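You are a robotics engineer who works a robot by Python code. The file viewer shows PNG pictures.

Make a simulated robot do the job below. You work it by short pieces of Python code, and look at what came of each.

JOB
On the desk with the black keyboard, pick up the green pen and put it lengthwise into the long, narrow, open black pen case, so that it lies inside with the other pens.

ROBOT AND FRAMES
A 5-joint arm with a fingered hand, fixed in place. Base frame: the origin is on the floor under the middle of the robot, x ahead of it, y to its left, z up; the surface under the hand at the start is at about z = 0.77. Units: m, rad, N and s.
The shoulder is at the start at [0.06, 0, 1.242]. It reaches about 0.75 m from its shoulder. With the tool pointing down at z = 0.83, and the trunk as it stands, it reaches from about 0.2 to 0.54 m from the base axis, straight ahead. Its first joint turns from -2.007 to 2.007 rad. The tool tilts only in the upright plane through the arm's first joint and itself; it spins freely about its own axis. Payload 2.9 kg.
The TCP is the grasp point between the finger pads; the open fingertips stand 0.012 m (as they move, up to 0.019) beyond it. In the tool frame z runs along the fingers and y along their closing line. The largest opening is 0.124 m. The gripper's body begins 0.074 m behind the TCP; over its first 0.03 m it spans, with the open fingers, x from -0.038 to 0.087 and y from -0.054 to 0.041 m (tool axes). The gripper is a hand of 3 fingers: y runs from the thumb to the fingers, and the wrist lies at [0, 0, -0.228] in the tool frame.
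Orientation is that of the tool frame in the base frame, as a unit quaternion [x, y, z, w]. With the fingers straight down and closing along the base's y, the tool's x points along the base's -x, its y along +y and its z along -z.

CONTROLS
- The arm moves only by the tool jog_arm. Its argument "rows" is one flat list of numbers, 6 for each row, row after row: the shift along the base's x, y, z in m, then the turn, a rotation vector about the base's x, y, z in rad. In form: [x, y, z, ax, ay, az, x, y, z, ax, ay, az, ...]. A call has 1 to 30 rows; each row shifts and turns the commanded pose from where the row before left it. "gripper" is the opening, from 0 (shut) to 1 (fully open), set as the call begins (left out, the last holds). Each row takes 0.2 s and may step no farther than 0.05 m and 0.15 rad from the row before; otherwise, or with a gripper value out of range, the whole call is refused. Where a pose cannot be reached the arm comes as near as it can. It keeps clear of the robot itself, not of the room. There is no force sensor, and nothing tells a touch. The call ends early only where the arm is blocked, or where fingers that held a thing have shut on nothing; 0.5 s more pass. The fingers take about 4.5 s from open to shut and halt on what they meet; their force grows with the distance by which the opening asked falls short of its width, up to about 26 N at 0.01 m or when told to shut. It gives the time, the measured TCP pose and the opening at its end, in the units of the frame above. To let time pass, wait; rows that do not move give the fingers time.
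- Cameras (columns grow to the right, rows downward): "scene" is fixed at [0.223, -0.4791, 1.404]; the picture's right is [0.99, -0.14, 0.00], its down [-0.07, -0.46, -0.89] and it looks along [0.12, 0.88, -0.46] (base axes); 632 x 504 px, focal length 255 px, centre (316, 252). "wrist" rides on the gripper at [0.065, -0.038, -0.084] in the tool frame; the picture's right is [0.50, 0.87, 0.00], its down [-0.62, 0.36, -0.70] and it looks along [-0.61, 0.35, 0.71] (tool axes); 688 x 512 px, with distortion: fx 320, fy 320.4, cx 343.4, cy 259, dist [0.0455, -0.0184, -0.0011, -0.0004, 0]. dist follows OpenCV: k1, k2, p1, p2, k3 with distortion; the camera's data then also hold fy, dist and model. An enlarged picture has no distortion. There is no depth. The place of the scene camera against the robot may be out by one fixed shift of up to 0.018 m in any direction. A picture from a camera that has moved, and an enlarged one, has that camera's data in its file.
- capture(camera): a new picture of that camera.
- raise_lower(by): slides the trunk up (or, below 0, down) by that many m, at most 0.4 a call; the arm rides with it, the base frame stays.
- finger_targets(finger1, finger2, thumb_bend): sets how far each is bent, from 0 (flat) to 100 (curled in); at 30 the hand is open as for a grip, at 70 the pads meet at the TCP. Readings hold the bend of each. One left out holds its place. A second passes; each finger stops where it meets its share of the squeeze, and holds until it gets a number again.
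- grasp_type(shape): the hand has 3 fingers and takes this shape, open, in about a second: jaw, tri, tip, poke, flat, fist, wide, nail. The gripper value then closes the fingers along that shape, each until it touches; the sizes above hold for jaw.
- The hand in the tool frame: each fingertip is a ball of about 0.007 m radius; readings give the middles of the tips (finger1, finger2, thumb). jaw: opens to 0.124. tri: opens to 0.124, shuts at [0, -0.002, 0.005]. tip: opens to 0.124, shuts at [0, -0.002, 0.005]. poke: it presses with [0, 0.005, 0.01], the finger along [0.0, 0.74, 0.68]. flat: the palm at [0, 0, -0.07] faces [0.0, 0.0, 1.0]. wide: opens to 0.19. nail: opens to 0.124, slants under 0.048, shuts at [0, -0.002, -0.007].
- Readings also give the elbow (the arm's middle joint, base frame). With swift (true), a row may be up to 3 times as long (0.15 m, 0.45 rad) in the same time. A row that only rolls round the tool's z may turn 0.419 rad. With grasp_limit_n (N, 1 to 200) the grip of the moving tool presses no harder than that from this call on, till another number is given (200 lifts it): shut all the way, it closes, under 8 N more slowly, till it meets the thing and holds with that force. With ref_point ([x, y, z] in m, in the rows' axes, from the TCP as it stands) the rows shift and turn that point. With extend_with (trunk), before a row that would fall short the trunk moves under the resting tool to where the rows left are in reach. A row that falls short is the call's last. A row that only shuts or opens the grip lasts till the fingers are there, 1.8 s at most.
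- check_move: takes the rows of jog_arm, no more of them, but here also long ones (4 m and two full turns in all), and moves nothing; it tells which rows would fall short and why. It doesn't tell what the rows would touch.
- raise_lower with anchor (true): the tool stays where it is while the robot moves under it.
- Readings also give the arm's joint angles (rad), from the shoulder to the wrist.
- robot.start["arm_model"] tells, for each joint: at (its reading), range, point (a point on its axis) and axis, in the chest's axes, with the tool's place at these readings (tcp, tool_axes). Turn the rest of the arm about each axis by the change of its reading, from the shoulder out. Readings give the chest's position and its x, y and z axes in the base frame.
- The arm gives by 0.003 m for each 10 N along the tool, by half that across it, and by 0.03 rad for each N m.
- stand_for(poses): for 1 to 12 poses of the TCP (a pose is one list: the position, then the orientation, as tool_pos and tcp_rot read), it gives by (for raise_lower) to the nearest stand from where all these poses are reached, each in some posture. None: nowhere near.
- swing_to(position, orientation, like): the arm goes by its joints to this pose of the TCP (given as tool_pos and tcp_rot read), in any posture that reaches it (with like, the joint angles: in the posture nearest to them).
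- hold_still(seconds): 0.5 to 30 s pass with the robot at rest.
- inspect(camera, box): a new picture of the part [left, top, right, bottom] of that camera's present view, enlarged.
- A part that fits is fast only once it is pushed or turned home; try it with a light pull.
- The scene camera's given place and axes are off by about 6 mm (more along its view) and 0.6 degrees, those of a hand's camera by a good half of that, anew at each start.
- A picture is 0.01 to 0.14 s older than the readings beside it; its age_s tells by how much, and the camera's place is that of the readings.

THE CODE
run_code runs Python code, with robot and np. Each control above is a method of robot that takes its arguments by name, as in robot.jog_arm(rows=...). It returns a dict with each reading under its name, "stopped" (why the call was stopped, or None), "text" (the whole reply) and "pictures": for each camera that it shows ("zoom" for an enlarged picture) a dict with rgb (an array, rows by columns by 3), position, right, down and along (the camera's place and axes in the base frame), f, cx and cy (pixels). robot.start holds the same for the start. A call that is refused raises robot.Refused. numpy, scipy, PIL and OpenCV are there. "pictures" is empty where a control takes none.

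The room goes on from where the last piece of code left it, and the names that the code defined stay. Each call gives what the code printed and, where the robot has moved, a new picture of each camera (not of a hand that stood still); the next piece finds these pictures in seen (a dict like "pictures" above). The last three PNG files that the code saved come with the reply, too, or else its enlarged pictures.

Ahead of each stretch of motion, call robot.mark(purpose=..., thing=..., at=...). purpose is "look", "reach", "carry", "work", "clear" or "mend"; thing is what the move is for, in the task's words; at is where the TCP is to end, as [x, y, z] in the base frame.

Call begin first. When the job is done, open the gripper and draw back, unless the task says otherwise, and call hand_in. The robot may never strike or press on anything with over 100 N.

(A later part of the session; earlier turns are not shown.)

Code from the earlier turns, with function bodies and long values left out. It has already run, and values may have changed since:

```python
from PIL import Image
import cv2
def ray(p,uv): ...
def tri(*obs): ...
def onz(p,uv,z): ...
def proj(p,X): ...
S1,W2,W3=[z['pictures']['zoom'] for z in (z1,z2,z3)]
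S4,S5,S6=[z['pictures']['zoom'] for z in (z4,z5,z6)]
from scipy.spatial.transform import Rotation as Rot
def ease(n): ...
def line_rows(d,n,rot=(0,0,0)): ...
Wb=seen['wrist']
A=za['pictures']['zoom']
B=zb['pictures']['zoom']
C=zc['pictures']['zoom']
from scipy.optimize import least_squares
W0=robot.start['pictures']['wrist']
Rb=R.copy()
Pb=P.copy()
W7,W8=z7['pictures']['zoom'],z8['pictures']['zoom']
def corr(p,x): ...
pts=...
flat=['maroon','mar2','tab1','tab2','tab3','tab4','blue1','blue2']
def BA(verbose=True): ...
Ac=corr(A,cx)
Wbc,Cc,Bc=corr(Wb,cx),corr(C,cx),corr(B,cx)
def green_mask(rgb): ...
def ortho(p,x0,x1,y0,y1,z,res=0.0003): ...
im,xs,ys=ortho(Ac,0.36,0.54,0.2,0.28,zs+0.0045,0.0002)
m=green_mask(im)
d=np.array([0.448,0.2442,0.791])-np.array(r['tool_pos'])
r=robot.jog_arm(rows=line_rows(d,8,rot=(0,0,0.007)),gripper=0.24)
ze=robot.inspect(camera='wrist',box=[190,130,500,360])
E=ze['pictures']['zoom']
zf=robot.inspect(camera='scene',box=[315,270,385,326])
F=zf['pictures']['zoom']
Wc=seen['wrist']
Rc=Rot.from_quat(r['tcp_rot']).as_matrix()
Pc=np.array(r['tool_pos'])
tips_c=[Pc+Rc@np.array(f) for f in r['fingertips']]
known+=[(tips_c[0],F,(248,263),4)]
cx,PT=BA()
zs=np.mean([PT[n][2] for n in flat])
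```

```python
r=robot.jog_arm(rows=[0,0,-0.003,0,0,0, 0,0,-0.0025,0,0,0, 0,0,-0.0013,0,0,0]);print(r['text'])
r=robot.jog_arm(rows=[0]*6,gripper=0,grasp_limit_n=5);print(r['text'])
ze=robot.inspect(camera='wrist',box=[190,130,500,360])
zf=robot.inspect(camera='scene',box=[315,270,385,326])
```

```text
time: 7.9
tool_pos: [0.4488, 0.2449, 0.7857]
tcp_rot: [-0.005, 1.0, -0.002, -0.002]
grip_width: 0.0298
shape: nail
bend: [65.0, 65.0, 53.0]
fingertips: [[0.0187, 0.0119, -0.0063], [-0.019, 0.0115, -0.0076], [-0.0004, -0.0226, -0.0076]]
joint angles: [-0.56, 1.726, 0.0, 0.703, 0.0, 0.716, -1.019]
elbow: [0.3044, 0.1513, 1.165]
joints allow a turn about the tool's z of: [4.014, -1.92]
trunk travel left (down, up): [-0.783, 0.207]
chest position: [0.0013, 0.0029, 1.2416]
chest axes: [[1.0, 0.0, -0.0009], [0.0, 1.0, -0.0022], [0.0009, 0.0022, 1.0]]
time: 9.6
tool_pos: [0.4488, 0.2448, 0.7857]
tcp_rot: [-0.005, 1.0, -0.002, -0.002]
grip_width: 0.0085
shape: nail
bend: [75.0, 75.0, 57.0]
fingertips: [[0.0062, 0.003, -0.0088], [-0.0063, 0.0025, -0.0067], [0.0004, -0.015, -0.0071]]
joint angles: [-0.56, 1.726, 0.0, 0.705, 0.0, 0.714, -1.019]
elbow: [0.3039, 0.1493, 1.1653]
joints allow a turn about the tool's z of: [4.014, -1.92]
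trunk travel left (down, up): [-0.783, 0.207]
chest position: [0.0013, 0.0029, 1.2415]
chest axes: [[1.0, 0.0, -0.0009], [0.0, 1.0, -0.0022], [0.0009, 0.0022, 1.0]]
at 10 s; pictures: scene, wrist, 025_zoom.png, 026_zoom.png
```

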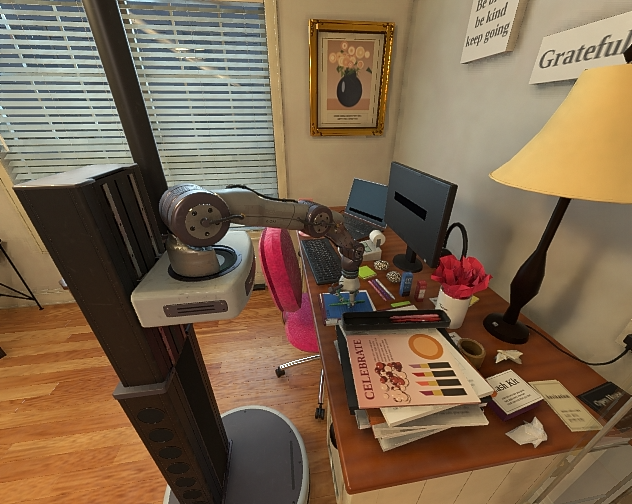

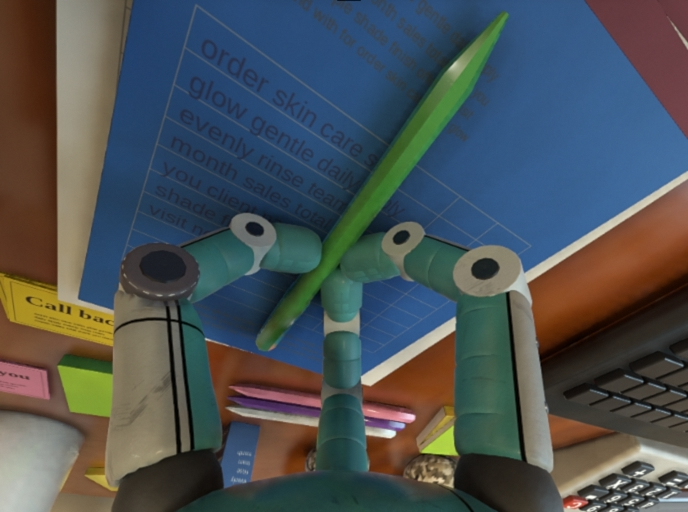

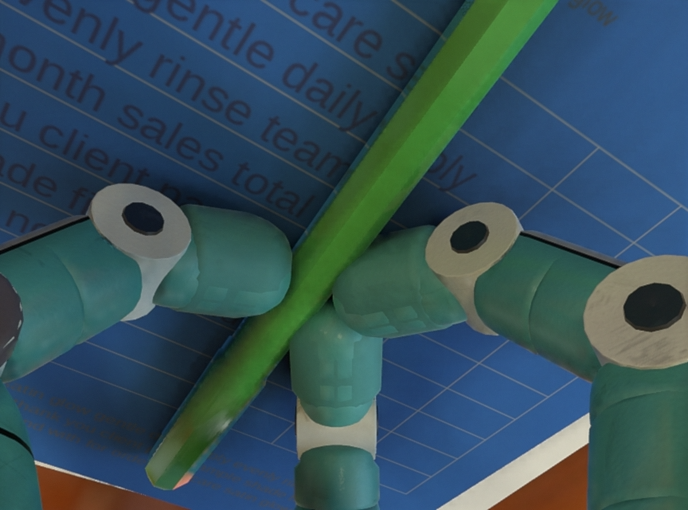

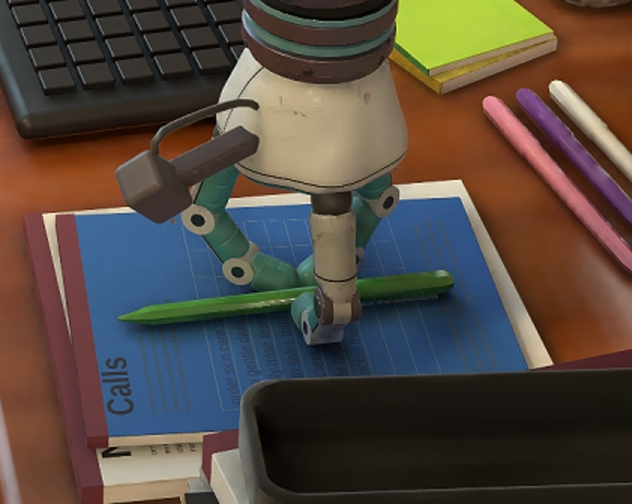

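```python
robot.mark(purpose='carry',thing='green pen',at=[0.462,0.033,0.905])
rows=[]
for dz in (0.005,0.008,0.008,0.008,0.012,0.018,0.02,0.016,0.008): rows+=[0,0,dz,0,0,0]
r=robot.jog_arm(rows=rows);print(r['text'])
c=lambda p:corr(p,cx)
print('near -y',tri((c(S4),(112,308)),(c(W7),(250,18))))
print('near +y',tri((c(S4),(95,188)),(c(W7),(496,210))))
print('far +y',tri((c(S5),(440,154)),(c(W8),(338,455))))
print('far -y',tri((c(S5),(528,274)),(c(W8),(133,365))))
ims=[]
for p,z in ((W3,0.907),(S1,0.907)):
    im,xs,ys=ortho(c(p),0.36,0.69,-0.04,0.09,z,0.0003)
    im=(255*(im/255.)**0.5).astype('uint8')
    for y in np.arange(-0.02,0.081,0.02):
        j=int((0.09-y)/0.0003);cv2.line(im,(0,j),(1100,j),(0,255,255),1);cv2.putText(im,'%.2f'%y,(0,j),0,0.4,(255,255,0))
    for x in np.arange(0.4,0.69,0.05):
        j=int((x-0.36)/0.0003);cv2.line(im,(j,0),(j,500),(0,255,255),1);cv2.putText(im,'%.2f'%x,(j,12),0,0.4,(255,255,0))
    ims.append(im)
Image.fromarray(np.vstack(ims)).save('o.png')
```

```text
time: 11.9
tool_pos: [0.4482, 0.2454, 0.8889]
tcp_rot: [-0.005, 1.0, -0.002, -0.002]
grip_width: 0.0068
shape: nail
bend: [75.0, 75.0, 59.0]
fingertips: [[0.0058, 0.0037, -0.0077], [-0.006, 0.0032, -0.0076], [-0.0003, -0.0117, -0.0083]]
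joint angles: [-0.56, 1.342, 0.0, 1.145, 0.0, 0.656, -1.019]
elbow: [0.3076, 0.1557, 1.2775]
joints allow a turn about the tool's z of: [4.014, -1.92]
trunk travel left (down, up): [-0.783, 0.207]
chest position: [0.0013, 0.003, 1.2416]
chest axes: [[1.0, 0.0, -0.0009], [0.0, 1.0, -0.0022], [0.0009, 0.0022, 1.0]]
near -y (array([0.3788, 0.0177, 0.9052]), [0.0002, 0.0002])
near +y (array([0.3828, 0.0587, 0.9086]), [0.001, 0.001])
far +y (array([0.6666, 0.0338, 0.9068]), [0.0002, 0.0002])
far -y (array([ 0.661 , -0.0144,  0.9088]), [0.0, 0.0])
at 12 s; pictures: scene, wrist, o.png
```

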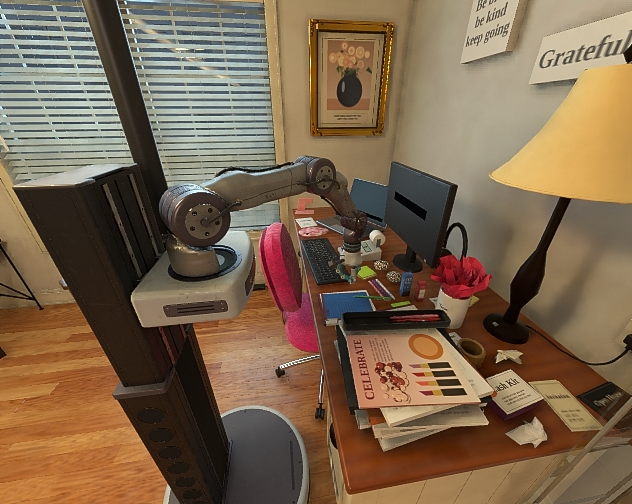

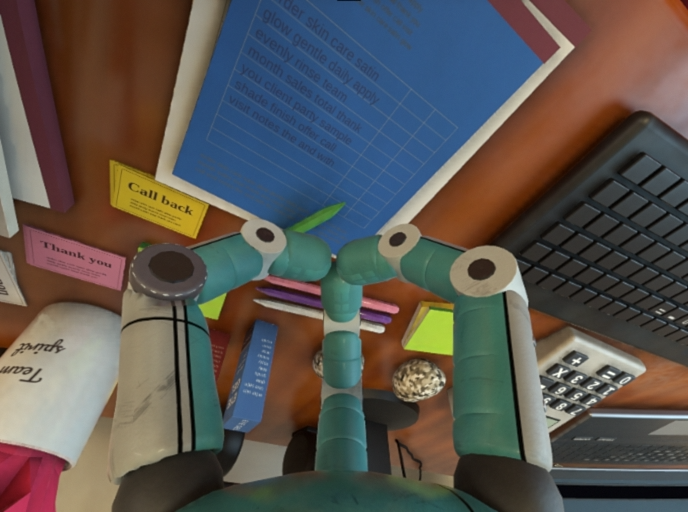

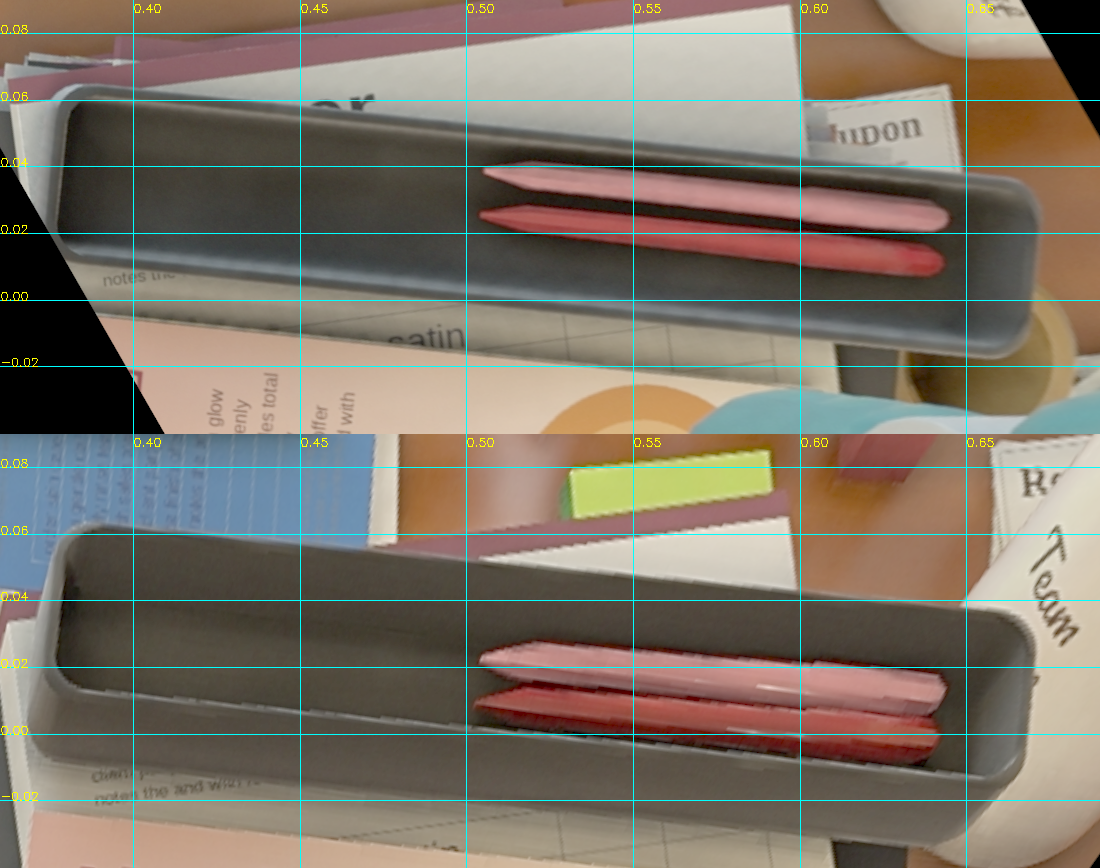

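```python
print(r['stopped'])
Wd=seen['wrist'];Rd=Rot.from_quat(r['tcp_rot']).as_matrix();Pd=np.array(r['tool_pos'])
zg=robot.inspect(camera='wrist',box=[100,130,400,353]);G=zg['pictures']['zoom']
zh=robot.inspect(camera='scene',box=[340,265,430,337]);H=zh['pictures']['zoom']
zi=robot.inspect(camera='scene',box=[305,270,465,370]);I=zi['pictures']['zoom']
for p in (Wd,G): p['_k']='w';p['_R']=Rd
H['_k']=I['_k']='s'
```

```text
None
at 12 s; pictures: 030_zoom.png, 031_zoom.png, 032_zoom.png
```

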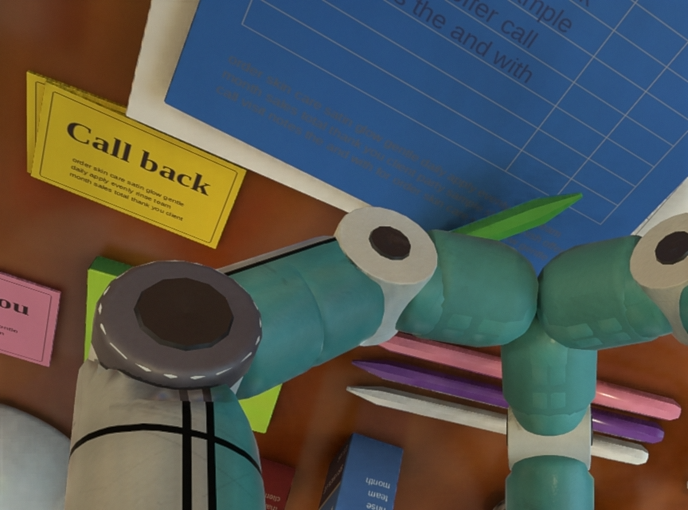

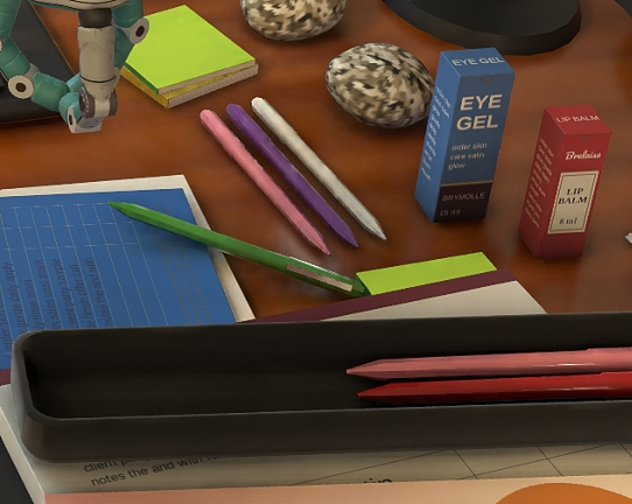

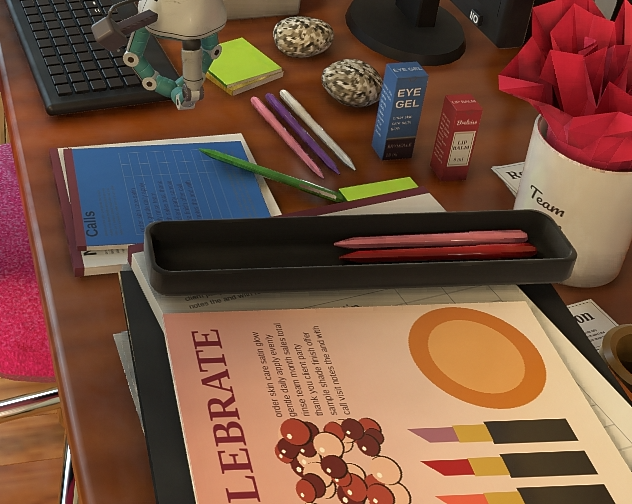

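```python
E2=ze['pictures']['zoom'];F2=zf['pictures']['zoom']
Pg=np.array([0.4488,0.2448,0.7857]);Rg=Rot.from_quat([-0.005,1,-0.002,-0.002]).as_matrix()
E2['_k']='w';E2['_R']=Rg;F2['_k']='s'
Wg=dict(Wc);Wg.update({k:E2[k] for k in('position','right','down','along','_R')})
for n,o in [('tip',((c(Wg),(506,13)),(c(F2),(118,319)))),('end',((c(E2),(166,478)),(c(F2),(454,281))))]:
    X,e=tri(*o);print(n,X,e,(Rg.T@(X-Pg)).round(4))
tip,e=tri((c(G),(582,195)),(c(H),(109,204)));print('new tip',tip,e)
for z in (0.772,0.775,0.778,0.781):
    X=onz(c(H),(362,289),z);print(X,np.linalg.norm(X-tip))
print('blue corner',onz(c(G),(166,102),0.7848),onz(c(H),(182,188),0.7848),'white',onz(c(G),(127,117),0.779),onz(c(H),(183,175),0.779))
print('pad',tri((c(H),(356,274)),(c(G),(89,268))))
zj=robot.inspect(camera='wrist',box=[270,210,400,307])
zk=robot.inspect(camera='scene',box=[332,255,372,290])
zl=robot.inspect(camera='scene',box=[350,280,400,320])
```

```text
tip [0.374  0.2379 0.7889] [0.0006, 0.0006] [ 0.0749 -0.0062 -0.0029]
end [0.5156 0.2408 0.7897] [0.0003, 0.0003] [-0.0667 -0.0047 -0.0042]
new tip [0.4868 0.2754 0.8001] [0.0002, 0.0002]
[0.6121 0.2196 0.772 ] 0.14001192806329035
[0.6102 0.2162 0.775 ] 0.13914815844990544
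[0.6084 0.2129 0.778 ] 0.13849628153853089
[0.6065 0.2095 0.781 ] 0.13796996049865348
blue corner [0.5284 0.1635 0.7848] [0.5381 0.3029 0.7848] white [0.544  0.1532 0.779 ] [0.5455 0.3222 0.779 ]
pad (array([0.5731, 0.1641, 0.8237]), [0.0082, 0.0082])
at 12 s; pictures: 033_zoom.png, 034_zoom.png, 035_zoom.png
```

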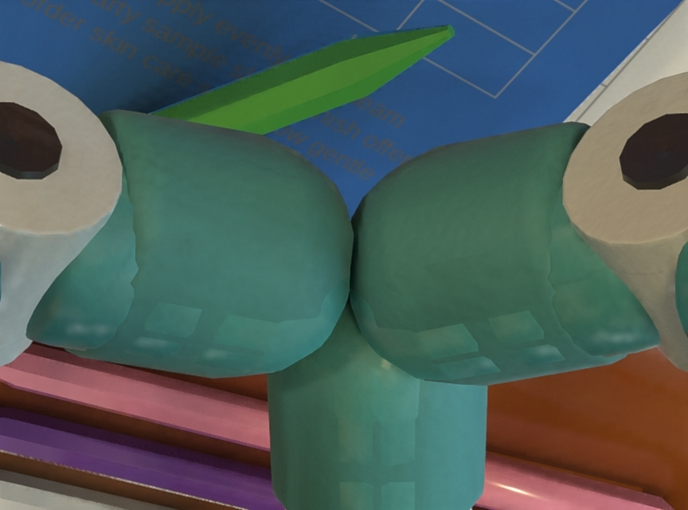

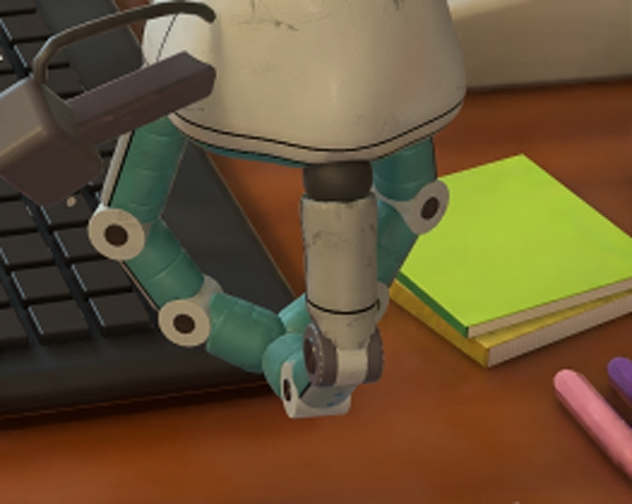

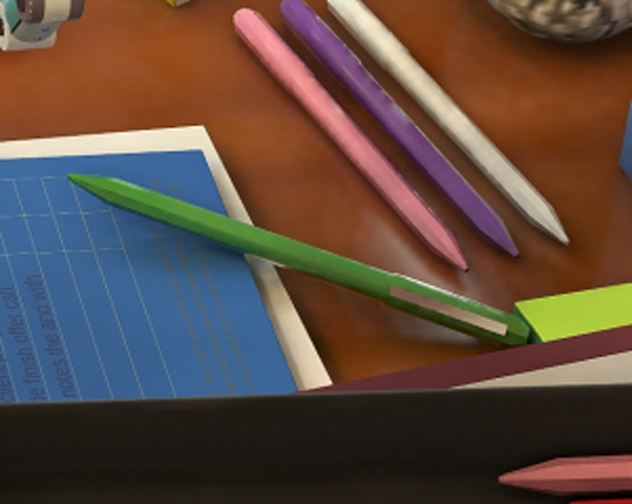

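```python
robot.mark(purpose='mend',thing='green pen',at=[0.563,0.242,0.791])
r=robot.grasp_type(shape='tip');print(r['text'])
zg=robot.inspect(camera='wrist',box=[100,130,400,353]);G2=zg['pictures']['zoom']
G2['_k']='w';G2['_R']=Rot.from_quat(r['tcp_rot']).as_matrix()
S0=robot.start['pictures']['scene'];S0['_k']='s'
print('chest corners',[onz(c(S0),uv,1.14) for uv in [(238,290),(246,231),(132,297)]])
for uv in [(280,250),(285,270),(290,290),(295,310)]:
    print('chair',tri((c(S0),uv),(c(W0),(533,65))))
def pose_for(G,a,theta,off):
    az=np.arctan2(G[1]-0.001,G[0]-0.061)
    for _ in range(5):
        z=np.array([np.sin(theta)*np.cos(az),np.sin(theta)*np.sin(az),-np.cos(theta)])
        y=np.cross(a,z);y/=np.linalg.norm(y)
        if y[1]<0:y=-y
        Rm=np.c_[np.cross(y,z),y,z];P=G-Rm@np.array(off)
        az=np.arctan2(P[1]-0.001,P[0]-0.061)
    return P,Rm
end=np.array([0.611,0.216,0.775]);a=(end-tip)/np.linalg.norm(end-tip)
for th in (12,14,16,18,22,26,30):
    P,Rm=pose_for(tip+0.61*(end-tip),a,np.radians(th),[0,-0.005,0.007])
    print(th,P.round(4),robot.stand_for(poses=[list(map(float,np.r_[P,Rot.from_matrix(Rm).as_quat()]))])['text'])
```

```text
time: 13.1
tool_pos: [0.4482, 0.2453, 0.8886]
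tcp_rot: [-0.005, 1.0, -0.002, -0.002]
grip_width: 0.1153
shape: tip
bend: [32.0, 32.0, 33.0]
fingertips: [[0.0577, 0.0339, 0.0062], [-0.056, 0.0329, 0.0059], [-0.0003, -0.0655, 0.0063]]
joint angles: [-0.56, 1.344, 0.0, 1.143, 0.0, 0.656, -1.019]
elbow: [0.3095, 0.1573, 1.2784]
trunk travel left (down, up): [-0.783, 0.207]
chest position: [0.0014, 0.003, 1.2416]
chest axes: [[1.0, 0.0, -0.001], [0.0, 1.0, -0.0022], [0.001, 0.0022, 1.0]]
chest corners [array([ 0.1467, -0.1151,  1.14  ]), array([0.1347, 0.1419, 1.14  ]), array([-0.0218, -0.1099,  1.14  ])]
chair (array([0.2551, 0.195 , 1.0499]), [0.0389, 0.0389])
chair (array([0.2581, 0.2587, 0.9394]), [0.0315, 0.0315])
chair (array([0.2621, 0.3416, 0.7941]), [0.0217, 0.0217])
chair (array([0.2677, 0.4519, 0.5975]), [0.0083, 0.0083])
12 [0.5635 0.2429 0.7925] by: None
14 [0.5633 0.2428 0.7926] by: None
16 [0.5631 0.2426 0.7926] by: -0.2
18 [0.5629 0.2425 0.7927] by: -0.2
22 [0.5625 0.2422 0.7928] by: -0.2
26 [0.5621 0.2419 0.7929] by: -0.2
30 [0.5617 0.2415 0.793 ] by: -0.2
at 13 s; pictures: scene, wrist, 037_zoom.png
```

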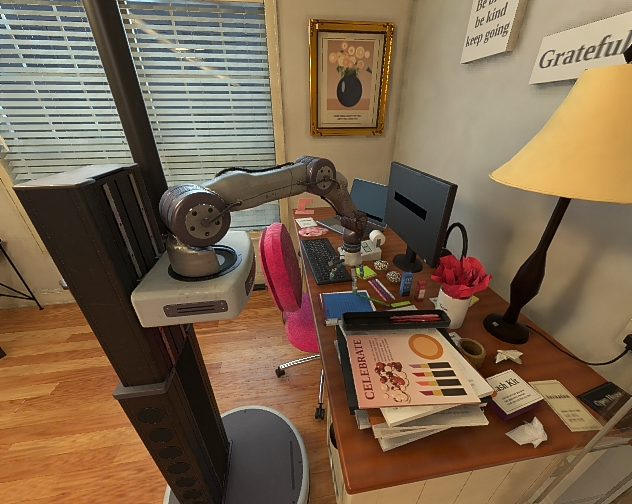

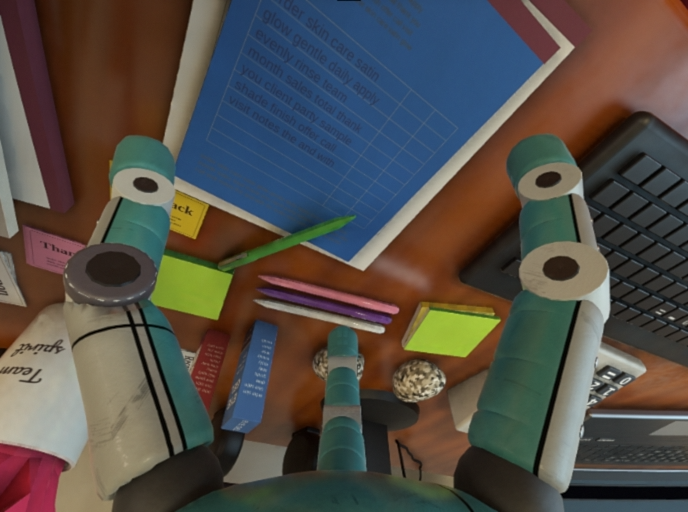

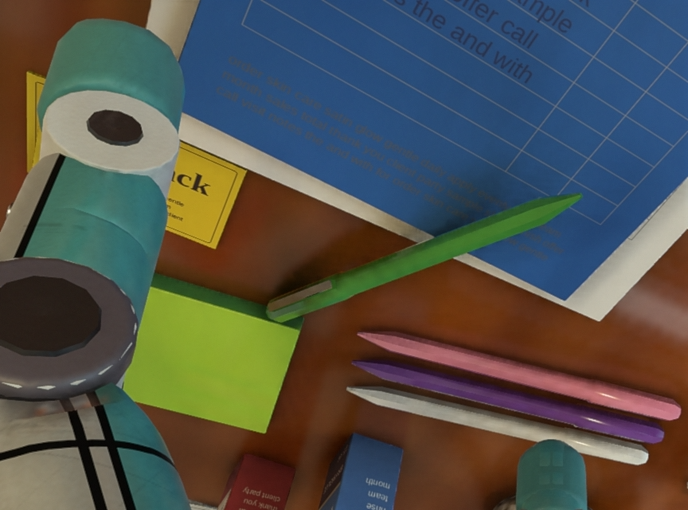

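```python
def zoomW(box):
    z=robot.inspect(camera='wrist',box=box);p=z['pictures']['zoom'];p['_k']='w';p['_R']=Rot.from_quat(r['tcp_rot']).as_matrix();return p
def zoomS(box):
    z=robot.inspect(camera='scene',box=box);p=z['pictures']['zoom'];p['_k']='s';return p
G3=zoomW([100,130,400,353])
r=robot.hold_still(seconds=1.0);print(r['time'])
G4=zoomW([100,130,400,353])
H4=zoomS([350,280,400,320])
```

```text
14.2
at 14 s; pictures: scene, wrist, 046_zoom.png, 048_zoom.png, 049_zoom.png
```

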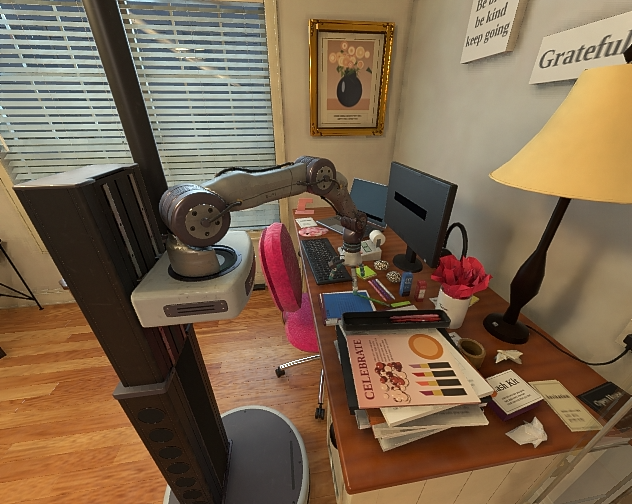

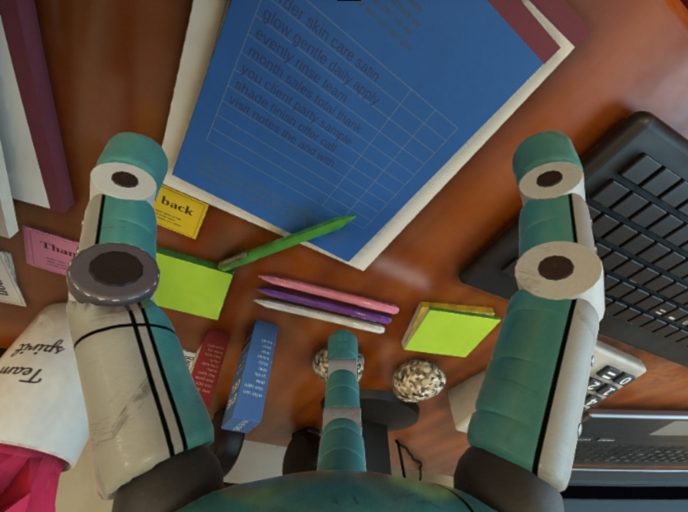

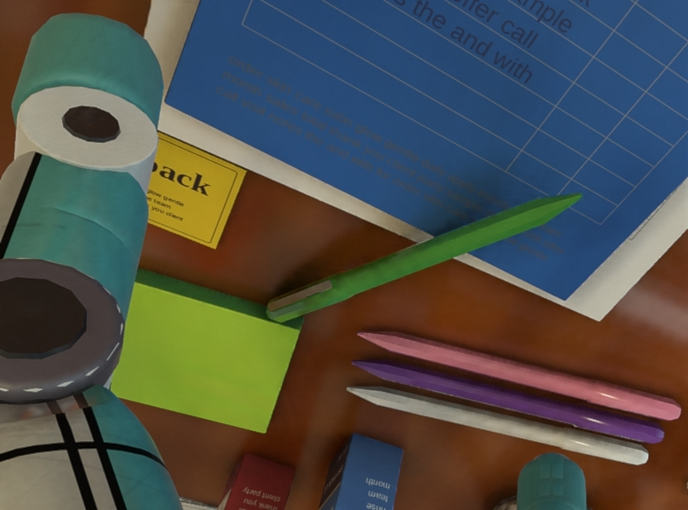

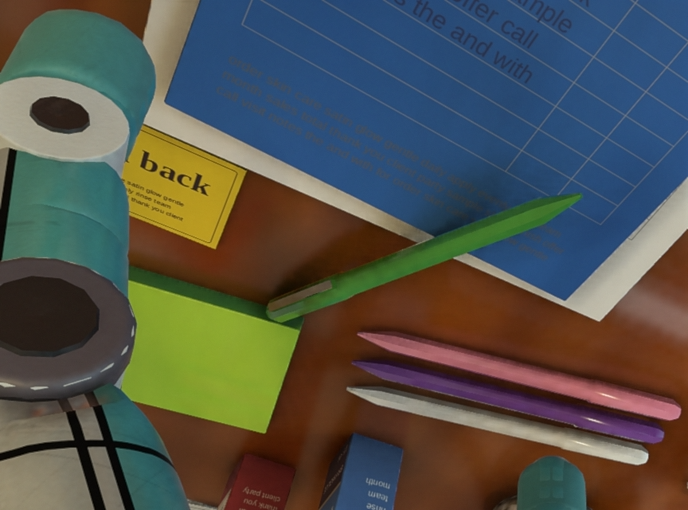

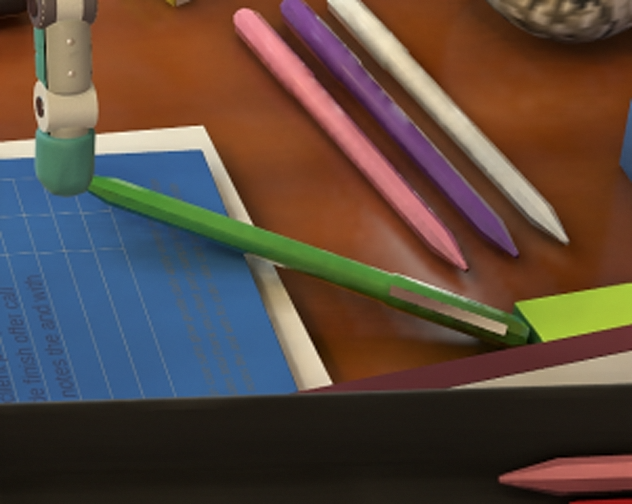

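```python
end,e=tri((c(G4),(269,314)),(c(H4),(527,336)));print(end,e,np.linalg.norm(end-tip))
print('cap start',tri((c(G4),(345,286)),(c(H4),(384,286))))
robot.mark(purpose='mend',thing='green pen',at=[0.563,0.242,0.792])
r=robot.raise_lower(by=-0.2,anchor=True);print(r['text'])
from scipy.spatial.transform import Slerp
def cur():
    return np.array(r['tool_pos']),Rot.from_quat(r['tcp_rot']).as_matrix()
a=(end-tip)/np.linalg.norm(end-tip)
for th in (10,11,12,13,14,16):
    P,Rm=pose_for(tip+0.6*(end-tip),a,np.radians(th),[0,-0.005,0.007])
    P0,R0_=cur()
    print(th,P.round(4),robot.check_move(rows=list(map(float,np.r_[P-P0,Rot.from_matrix(Rm@R0_.T).as_rotvec()])))['text'])
```

```text
[0.609  0.2122 0.7767] [0.0, 0.0] 0.13955156752971282
cap start (array([0.5713, 0.2308, 0.7849]), [0.0003, 0.0003])
time: 17.8
tool_pos: [0.4483, 0.2447, 0.888]
tcp_rot: [-0.005, 1.0, -0.002, -0.002]
grip_width: 0.1231
shape: tip
bend: [30.0, 30.0, 30.0]
fingertips: [[0.0584, 0.0334, 0.0054], [-0.0587, 0.0341, 0.0052], [0.0004, -0.0687, 0.0049]]
joint angles: [-0.56, 0.88, 0.0, 1.236, 0.0, 1.03, -1.019]
elbow: [0.271, 0.133, 1.2086]
trunk travel left (down, up): [-0.583, 0.407]
chest position: [0.0012, 0.002, 1.0439]
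chest axes: [[1.0, 0.0, -0.0008], [0.0, 1.0, -0.0021], [0.0008, 0.0021, 1.0]]
10 [0.5614 0.2413 0.7937] every row is in reach
fingertips at the last pose, as now bent (base frame): [[0.527, 0.3, 0.788], [0.629, 0.242, 0.8], [0.529, 0.182, 0.779]]
11 [0.5613 0.2412 0.7937] every row is in reach
fingertips at the last pose, as now bent (base frame): [[0.528, 0.3, 0.788], [0.629, 0.241, 0.801], [0.529, 0.182, 0.778]]
12 [0.5612 0.2412 0.7938] every row is in reach
fingertips at the last pose, as now bent (base frame): [[0.528, 0.3, 0.788], [0.629, 0.241, 0.802], [0.529, 0.182, 0.777]]
13 [0.5611 0.2411 0.7938] every row is in reach
fingertips at the last pose, as now bent (base frame): [[0.528, 0.3, 0.788], [0.629, 0.241, 0.803], [0.529, 0.182, 0.776]]
14 [0.561  0.241  0.7939] every row is in reach
fingertips at the last pose, as now bent (base frame): [[0.528, 0.301, 0.788], [0.628, 0.24, 0.804], [0.529, 0.183, 0.775]]
16 [0.5608 0.2409 0.7939] every row is in reach
fingertips at the last pose, as now bent (base frame): [[0.529, 0.301, 0.788], [0.628, 0.239, 0.806], [0.529, 0.183, 0.773]]
at 18 s; pictures: scene, wrist
```

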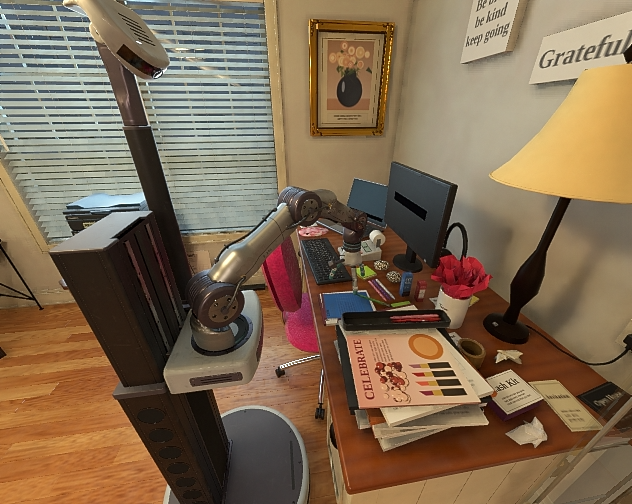

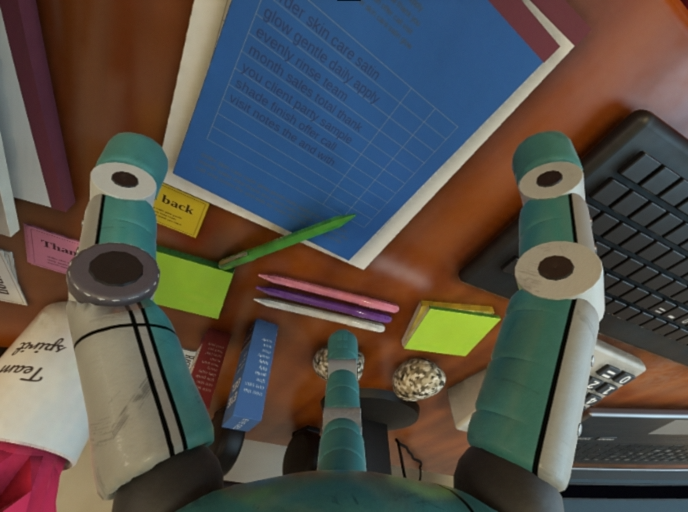

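```python
Rdown=np.diag([-1.,1,-1])
def tiltR(P,th):
    az=np.arctan2(P[1]-0.001,P[0]-0.061);return Rot.from_rotvec(-th*np.array([-np.sin(az),np.cos(az),0])).as_matrix()
def Rof(P,th,psi): return tiltR(P,th)@Rot.from_rotvec([0,0,psi]).as_matrix()@Rdown
def param(P,Rm):
    az=np.arctan2(P[1]-0.001,P[0]-0.061);z=Rm[:,2]
    th=np.arctan2(z[0]*np.cos(az)+z[1]*np.sin(az),-z[2])
    return th,Rot.from_matrix(tiltR(P,th).T@Rm@Rdown.T).as_rotvec()[2]
def rows_from(states):
    rows=[]
    for s0,s1 in zip(states[:-1],states[1:]):
        rows+=list(map(float,np.r_[s1[:3]-s0[:3],Rot.from_matrix(Rof(s1[:3],*s1[3:])@Rof(s0[:3],*s0[3:]).T).as_rotvec()]))
    return rows
def to_rows(P,Rm,n):
    P0,R0_=cur();s0=np.r_[P0,param(P0,R0_)];s1=np.r_[P,param(P,Rm)]
    return rows_from([s0+(s1-s0)*w for w in np.r_[0,np.cumsum(ease(n))]])
Gp=tip+0.6*(end-tip)
Pg2,Rg2=pose_for(Gp,a,np.radians(11),[0,-0.005,0.007])
Ps=Pg2-0.032*Rg2[:,2]
print(Gp,Ps,np.degrees(param(Pg2,Rg2)))
rows=to_rows(Ps,Rg2,14)
print(robot.check_move(rows=rows)['text'])
robot.mark(purpose='mend',thing='green pen',at=list(map(float,Pg2.round(3))))
r=robot.jog_arm(rows=rows,gripper=0.24,grasp_limit_n=10);print(r['text'])
```

```text
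[0.56012 0.23748 0.78606] [0.55579766 0.2385828  0.82512534] [ 11.         -29.39095408]
every row is in reach
fingertips at the last pose, as now bent (base frame): [[0.522, 0.297, 0.819], [0.623, 0.239, 0.833], [0.523, 0.179, 0.809]]
time: 20.8
tool_pos: [0.5559, 0.2397, 0.8258]
tcp_rot: [0.252, 0.963, 0.062, 0.074]
grip_width: 0.0295
shape: tip
bend: [61.0, 60.0, 60.0]
fingertips: [[0.0178, 0.0112, 0.005], [-0.0194, 0.0098, 0.0047], [0.0005, -0.0208, 0.0051]]
joint angles: [-0.447, 1.206, 0.0, 0.813, 0.0, 0.93, -0.611]
elbow: [0.3191, 0.1223, 1.1203]
joints allow a turn about the tool's z of: [3.491, -2.269]
trunk travel left (down, up): [-0.583, 0.407]
chest position: [0.0016, 0.002, 1.0438]
chest axes: [[1.0, 0.0, -0.0013], [0.0, 1.0, -0.0021], [0.0013, 0.0021, 1.0]]
at 21 s; pictures: scene, wrist
```

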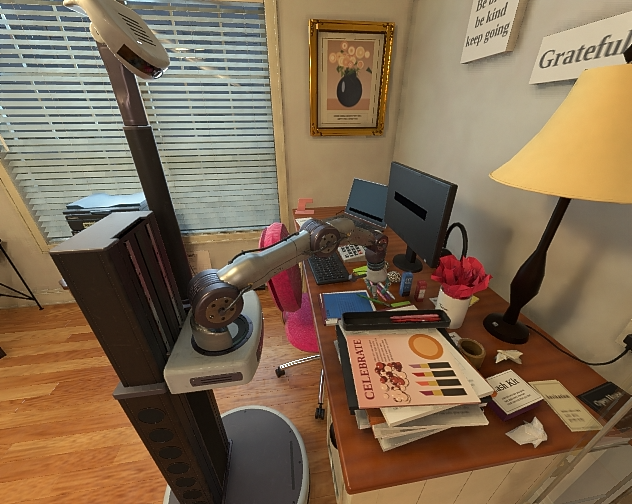

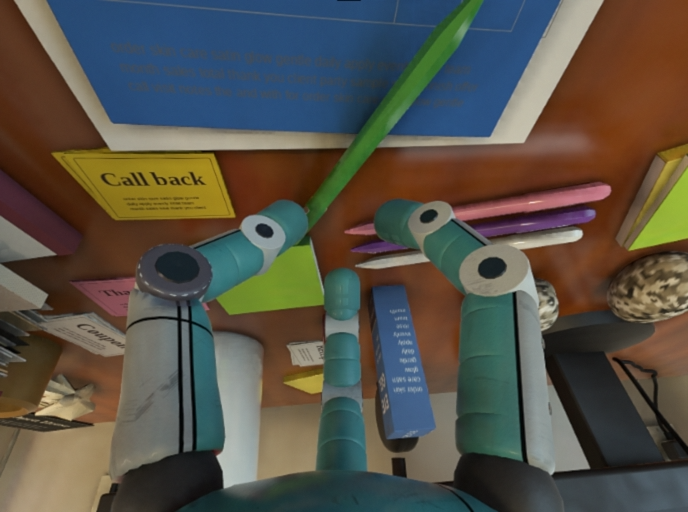

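```python
def overlay(p,name,extra=()):
    im=p['rgb'].copy();q=c(p);P0,Rm=cur()
    for s in np.linspace(0,1,11):
        u=proj(q,tip+s*(end-tip));cv2.circle(im,(int(round(u[0])),int(round(u[1]))),2,(255,0,0),-1)
    for f in r['fingertips']:
        X=P0+Rm@np.array(f);u=proj(q,X);rad=0.007*q['f']/((X-q['position'])@q['along'])
        cv2.circle(im,(int(round(u[0])),int(round(u[1]))),int(rad),(255,255,0),1)
    for X in extra:
        u=proj(q,X);cv2.circle(im,(int(round(u[0])),int(round(u[1]))),2,(255,0,255),-1)
    Image.fromarray(im).save(name)
J=zoomW([230,60,530,330]);K=zoomS([350,275,405,319])
ex=[PT[n] for n in('blue2','white2','pinkd','purp','whit')]
overlay(J,'a.png',ex);overlay(K,'b.png',ex)
```

```text
at 21 s; pictures: a.png, b.png
```

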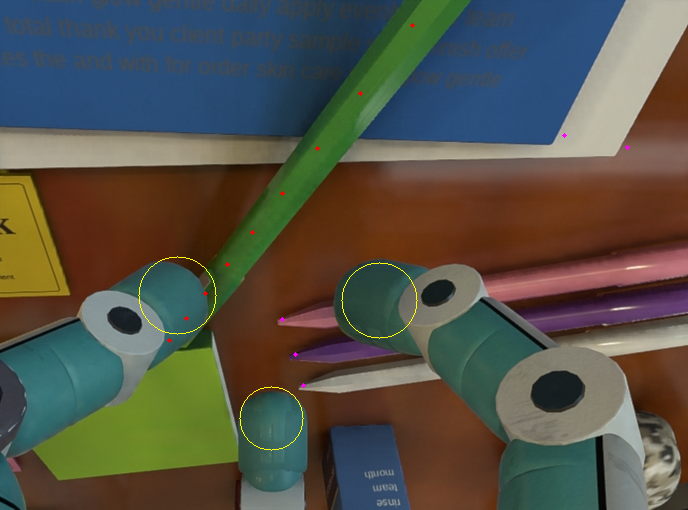

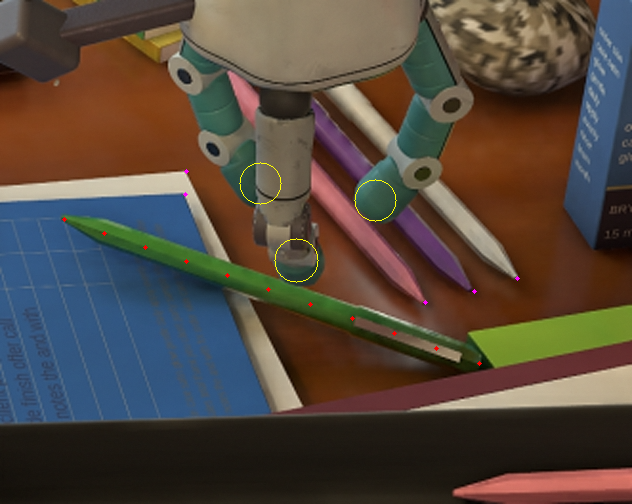

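```python
We=seen['wrist'] if 'wrist' in seen else robot.capture(camera='wrist')['pictures']['wrist']
Pe,Re=cur();We['_k']='w';We['_R']=Re
for p,v in [(W0,0),(W2,0),(W3,0),(W7,0),(W8,0),(Wb,1),(A,1),(B,1),(Wc,2),(E,2),(G,3),(G4,3),(Wd,3),(J,4),(We,4)]: p['_v']=v
L=zl['pictures']['zoom'];L['_k']='s'
pts['ntip']=[(G4,(582,195)),(L,(68,177))]
pts['nend']=[(G4,(269,314)),(H4,(527,336))]
pts['nblue2']=[(G4,(565,301)),(J,(552,144)),(L,(201,149))]
pts['nwhite2']=[(G4,(599,321)),(J,(615,156)),(L,(203,126))]
pts['nblue1']=[(G4,(166,102)),(We,(114,123))]
pts['nwhite1']=[(G,(127,117)),(We,(112,149))]
pts['pinkd']+=[(G4,(358,334)),(J,(278,322)),(L,(466,269))]
pts['purp']+=[(G4,(352,363)),(J,(290,358)),(L,(517,256))]
pts['whit']+=[(G4,(346,389)),(J,(299,388)),(L,(567,244))]
pts['yel']=[(W2,(101,426)),(G4,(217,249)),(J,(70,295))]
pts['pad']=[(W3,(501,490)),(G4,(266,433)),(J,(235,462))]
flat2=flat+['nblue1','nblue2']
tips_e=[Pe+Re@np.array(f) for f in r['fingertips']]
def corr2(p,x):
    q=corr(p,x[:12])
    if '_v' in p and len(x)>=18+6*p['_v']:
        e=x[12+6*p['_v']:18+6*p['_v']];dR=Rot.from_rotvec(e[3:]).as_matrix()
        q['position']=q['position']+e[:3]
        for k in('right','down','along'): q[k]=dR@q[k]
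    return q
m=green_mask(J['rgb']);cl=[]
for v in range(20,250,20):
    u0=428-0.74*v;uu=np.where(m[v,int(u0-60):int(u0+60)])[0]+int(u0-60);cl.append(((uu.min()+uu.max())/2,v))
print(cl)
def BA2(nv=5):
    names=list(pts);N=12+6*nv
    x0=np.r_[cx,np.zeros(6*nv),np.concatenate([tri(*[(c(p),u) for p,u in pts[n]])[0] for n in names])]
    def res(x):
        out=[x[0:3]/0.0025,x[3:6]/0.005,x[6:9]/0.011,x[9:12]/0.008,x[12:N]/np.tile([5e-4]*3+[0.002]*3,nv)]
        X=x[N:].reshape(-1,3);cache={}
        def cc(p):
            if id(p) not in cache: cache[id(p)]=corr2(p,x[:N])
            return cache[id(p)]
        for n,Xi in zip(names,X):
            for p,uv in pts[n]: out.append((proj(cc(p),Xi)-uv)/1.0)
        for Xk,p,uv,s in known: out.append((proj(cc(p),Xk)-uv)/s)
        zz=np.array([X[names.index(n),2] for n in flat2]);out.append((zz-zz.mean())/0.0004)
        return np.concatenate(out)
    s=least_squares(res,x0,x_scale=0.001,loss='soft_l1')
    print('cost',s.cost,len(s.fun));print(s.x[:N].reshape(-1,6).round(4))
    for i,n in enumerate(names): print(n,s.x[N+3*i:N+3+3*i].round(4),[(proj(corr2(p,s.x[:N]),s.x[N+3*i:N+3+3*i])-uv).round(1).tolist() for p,uv in pts[n]])
    return s.x[:N],dict(zip(names,s.x[N:].reshape(-1,3)))
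cx2,PT2=BA2()
q=corr2(J,cx2)
print([proj(q,PT2['ntip']+s*(PT2['nend']-PT2['ntip'])).round() for s in (.2,.3,.4,.5,.6)])
```

```text
[(np.float64(421.5), 20), (np.float64(406.0), 40), (np.float64(390.5), 60), (np.float64(375.0), 80), (np.float64(357.5), 100), (np.float64(339.5), 120), (np.float64(328.5), 140), (np.float64(312.5), 160), (np.float64(297.5), 180), (np.float64(281.5), 200), (np.float64(266.5), 220), (np.float64(251.5), 240)]
cost 31.83437999811616 240
[[ 0.0038 -0.0011 -0.0019  0.0017 -0.0006  0.0024]
 [ 0.0031 -0.0067 -0.0044 -0.0021  0.0031 -0.0009]
 [ 0.0001  0.      0.0001  0.0001 -0.001  -0.001 ]
 [ 0.0001 -0.      0.     -0.0002 -0.0005 -0.0018]
 [ 0.0002 -0.0003 -0.0004 -0.0006  0.0009  0.0003]
 [-0.      0.0003 -0.      0.0004  0.0002  0.0008]
 [-0.0012  0.0001  0.0002  0.      0.0002  0.0009]]
tip [0.373  0.2387 0.7892] [[0.1, -1.1], [-0.1, -0.2], [0.1, -0.7], [-0.2, 0.6], [-0.5, 0.4]]
maroon [0.3592 0.3144 0.7857] [[-0.0, 0.2], [-0.1, -0.1], [-0.2, 0.0]]
mar2 [0.3675 0.314  0.7857] [[-0.1, 0.9], [-0.4, -0.2], [-1.2, -0.2]]
tab1 [0.4126 0.2997 0.7857] [[0.0, -0.0], [0.3, -0.1], [0.4, 0.2]]
tab2 [0.404  0.1822 0.7857] [[-0.3, 0.3], [0.5, 0.2], [-0.3, -0.3]]
tab3 [0.4935 0.176  0.7857] [[0.1, 0.1], [-0.1, -0.0]]
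tab4 [0.5029 0.2935 0.7857] [[-1.8, 1.5], [-1.1, 0.8], [0.2, 0.2]]
blue1 [0.5279 0.1627 0.7856] [[0.3, -0.3], [-0.1, 0.2]]
blue2 [0.5383 0.3014 0.7857] [[-0.1, 0.8], [-0.2, -0.1], [-0.5, -0.0]]
white2 [0.5457 0.3211 0.7798] [[-0.8, 0.3], [-0.0, 0.3], [-0.5, 0.0], [0.2, -0.6]]
wm [0.3549 0.3242 0.7796] [[-0.5, -0.1], [0.5, 0.2], [0.3, 0.4]]
wm2 [0.3466 0.3249 0.7798] [[0.5, -0.5], [-0.2, 0.0], [0.3, -0.2]]
pinkd [0.6041 0.2452 0.7752] [[1.1, -0.9], [-0.1, 0.3], [0.5, 0.4], [1.0, -0.1], [-0.1, -0.3], [0.0, 1.0], [-0.1, 0.3]]
purp [0.6225 0.2495 0.7749] [[0.1, -1.2], [-0.4, -0.3], [-0.4, -0.8], [0.6, -0.2], [-0.0, 0.0], [0.5, -0.3]]
whit [0.6401 0.253  0.775 ] [[0.7, -0.8], [0.2, -0.3], [0.3, 0.2], [0.4, -0.2], [-0.8, -0.1], [0.5, -1.0]]
end [0.5156 0.2395 0.7912] [[0.3, 0.7], [-0.1, -0.3], [-0.3, -0.4]]
pinktip [0.5124 0.0368 0.8916] [[0.4, -0.2], [0.4, -1.1]]
redtip [0.511  0.0226 0.8919] [[0.4, -0.2], [0.5, -1.3]]
pinkend [0.654  0.0224 0.8936] [[-0.3, 0.3], [-0.1, 0.4]]
redend [0.653  0.0085 0.8927] [[-0.3, 0.2], [-0.1, 0.3]]
stackc [0.6147 0.0969 0.8825] [[-0.2, 0.2], [-0.3, 0.9]]
ntip [0.486  0.2752 0.8006] [[0.1, -0.3], [0.2, -0.2]]
nend [0.6094 0.2118 0.7763] [[0.0, -0.1], [0.0, -0.1]]
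nblue2 [0.5377 0.3007 0.7861] [[0.2, -0.1], [0.4, -0.1], [0.6, 1.4]]
nwhite2 [0.545  0.32   0.7808] [[0.0, 0.2], [-0.1, -0.2], [0.1, -0.1]]
nblue1 [0.528  0.1628 0.7855] [[0.0, 1.6], [-0.6, -0.6]]
nwhite1 [0.5425 0.1527 0.7802] [[0.3, -0.5], [-0.1, 0.9]]
yel [0.5895 0.1867 0.7734] [[0.2, -0.1], [-0.6, 0.7], [0.2, -0.6]]
pad [0.6769 0.2304 0.7835] [[-0.3, -3.4], [-1.0, -0.1], [3.4, 0.1]]
[array([407.,  38.]), array([356., 103.]), array([315., 156.]), array([280., 200.]), array([251., 237.])]
at 21 s; pictures: none, as the robot has not moved
```

```python
cx=cx2[:12];tip,end=PT2['ntip'],PT2['nend'];a=(end-tip)/np.linalg.norm(end-tip)
Gp=tip+0.605*(end-tip)
Pg2,Rg2=pose_for(Gp,a,np.radians(11),[0,-0.005,0.0045])
r=robot.jog_arm(rows=to_rows(Pg2,Rg2,7));print(Pg2,r['text'])
P0,Rm=cur();print('pen in tool',Rm.T@(Gp-P0),Rm.T@a)
J2=zoomW([230,100,470,330]);K2=zoomS([350,275,405,319])
overlay(J2,'a.png');overlay(K2,'b.png')
```

```text
[0.56228575 0.24075662 0.79107767] time: 22.5
tool_pos: [0.5625, 0.2399, 0.7899]
tcp_rot: [0.253, 0.963, 0.061, 0.074]
grip_width: 0.0295
shape: tip
bend: [61.0, 60.0, 60.0]
fingertips: [[0.0178, 0.0112, 0.005], [-0.0194, 0.0098, 0.0047], [0.0005, -0.0208, 0.0051]]
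joint angles: [-0.445, 1.323, 0.0, 0.7, 0.0, 0.925, -0.614]
elbow: [0.3242, 0.1248, 1.0846]
joints allow a turn about the tool's z of: [3.491, -2.269]
trunk travel left (down, up): [-0.583, 0.407]
chest position: [0.0016, 0.002, 1.0438]
chest axes: [[1.0, 0.0, -0.0012], [0.0, 1.0, -0.0021], [0.0012, 0.0021, 1.0]]
pen in tool [ 0.00047513 -0.00417281  0.00338271] [-0.95846574  0.00282163  0.28519372]
at 23 s; pictures: scene, wrist, a.png, b.png
```

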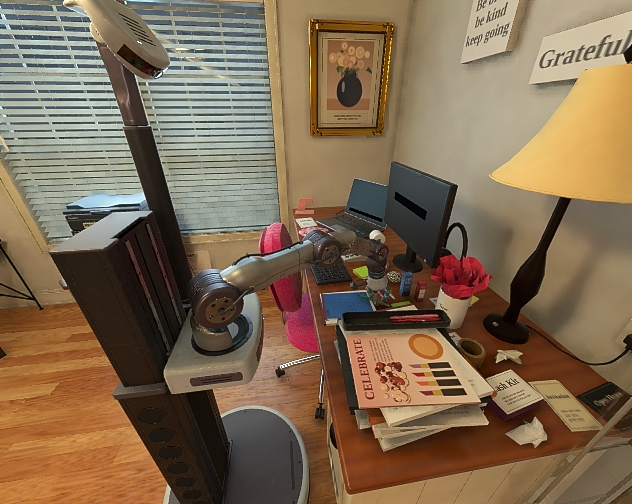

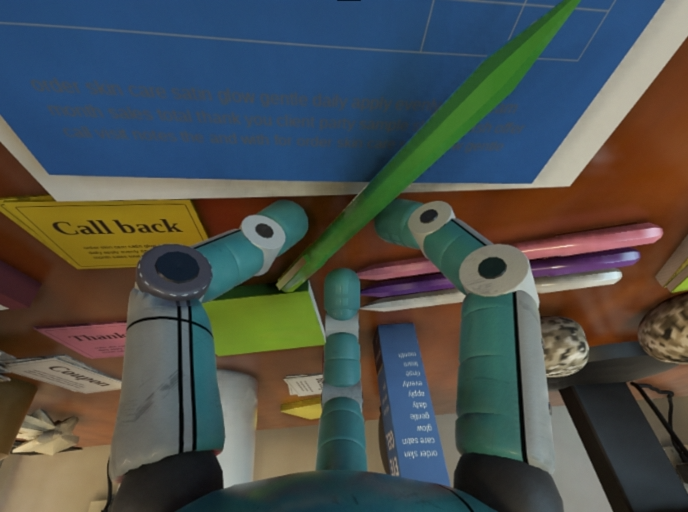

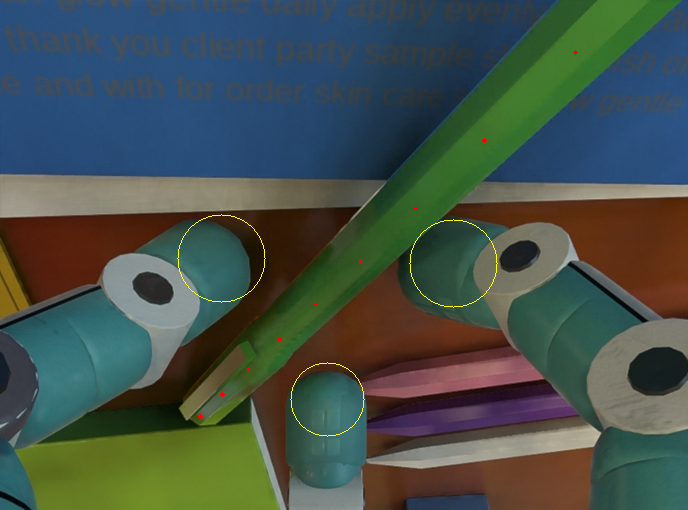

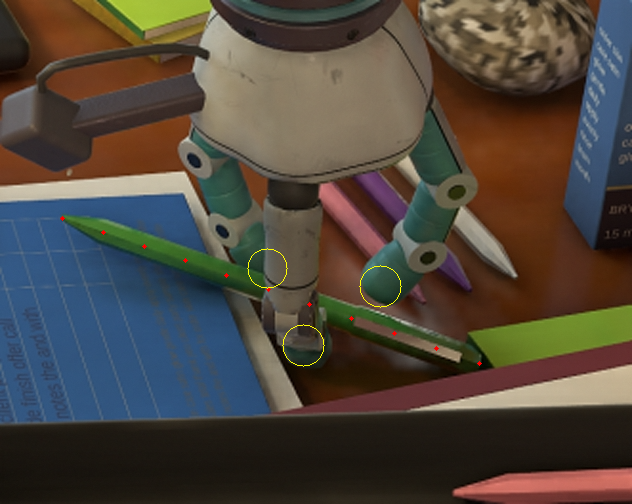

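```python
r=robot.jog_arm(rows=[0]*6,gripper=0,grasp_limit_n=5);print(r['text'])
J3=zoomW([230,100,470,330]);K3=zoomS([350,275,405,319])
overlay(J3,'a.png');overlay(K3,'b.png')
```

```text
time: 24.0
tool_pos: [0.5624, 0.2399, 0.7899]
tcp_rot: [0.253, 0.963, 0.061, 0.074]
grip_width: 0.0101
shape: tip
bend: [69.0, 69.0, 66.0]
fingertips: [[0.0076, 0.0044, 0.0044], [-0.0076, 0.004, 0.0045], [-0.0001, -0.0139, 0.0048]]
joint angles: [-0.443, 1.323, 0.0, 0.702, 0.0, 0.923, -0.614]
elbow: [0.3242, 0.1248, 1.0846]
joints allow a turn about the tool's z of: [3.491, -2.269]
trunk travel left (down, up): [-0.583, 0.407]
chest position: [0.0015, 0.002, 1.0438]
chest axes: [[1.0, 0.0, -0.0012], [0.0, 1.0, -0.0021], [0.0012, 0.0021, 1.0]]
at 24 s; pictures: scene, wrist, a.png, b.png
```

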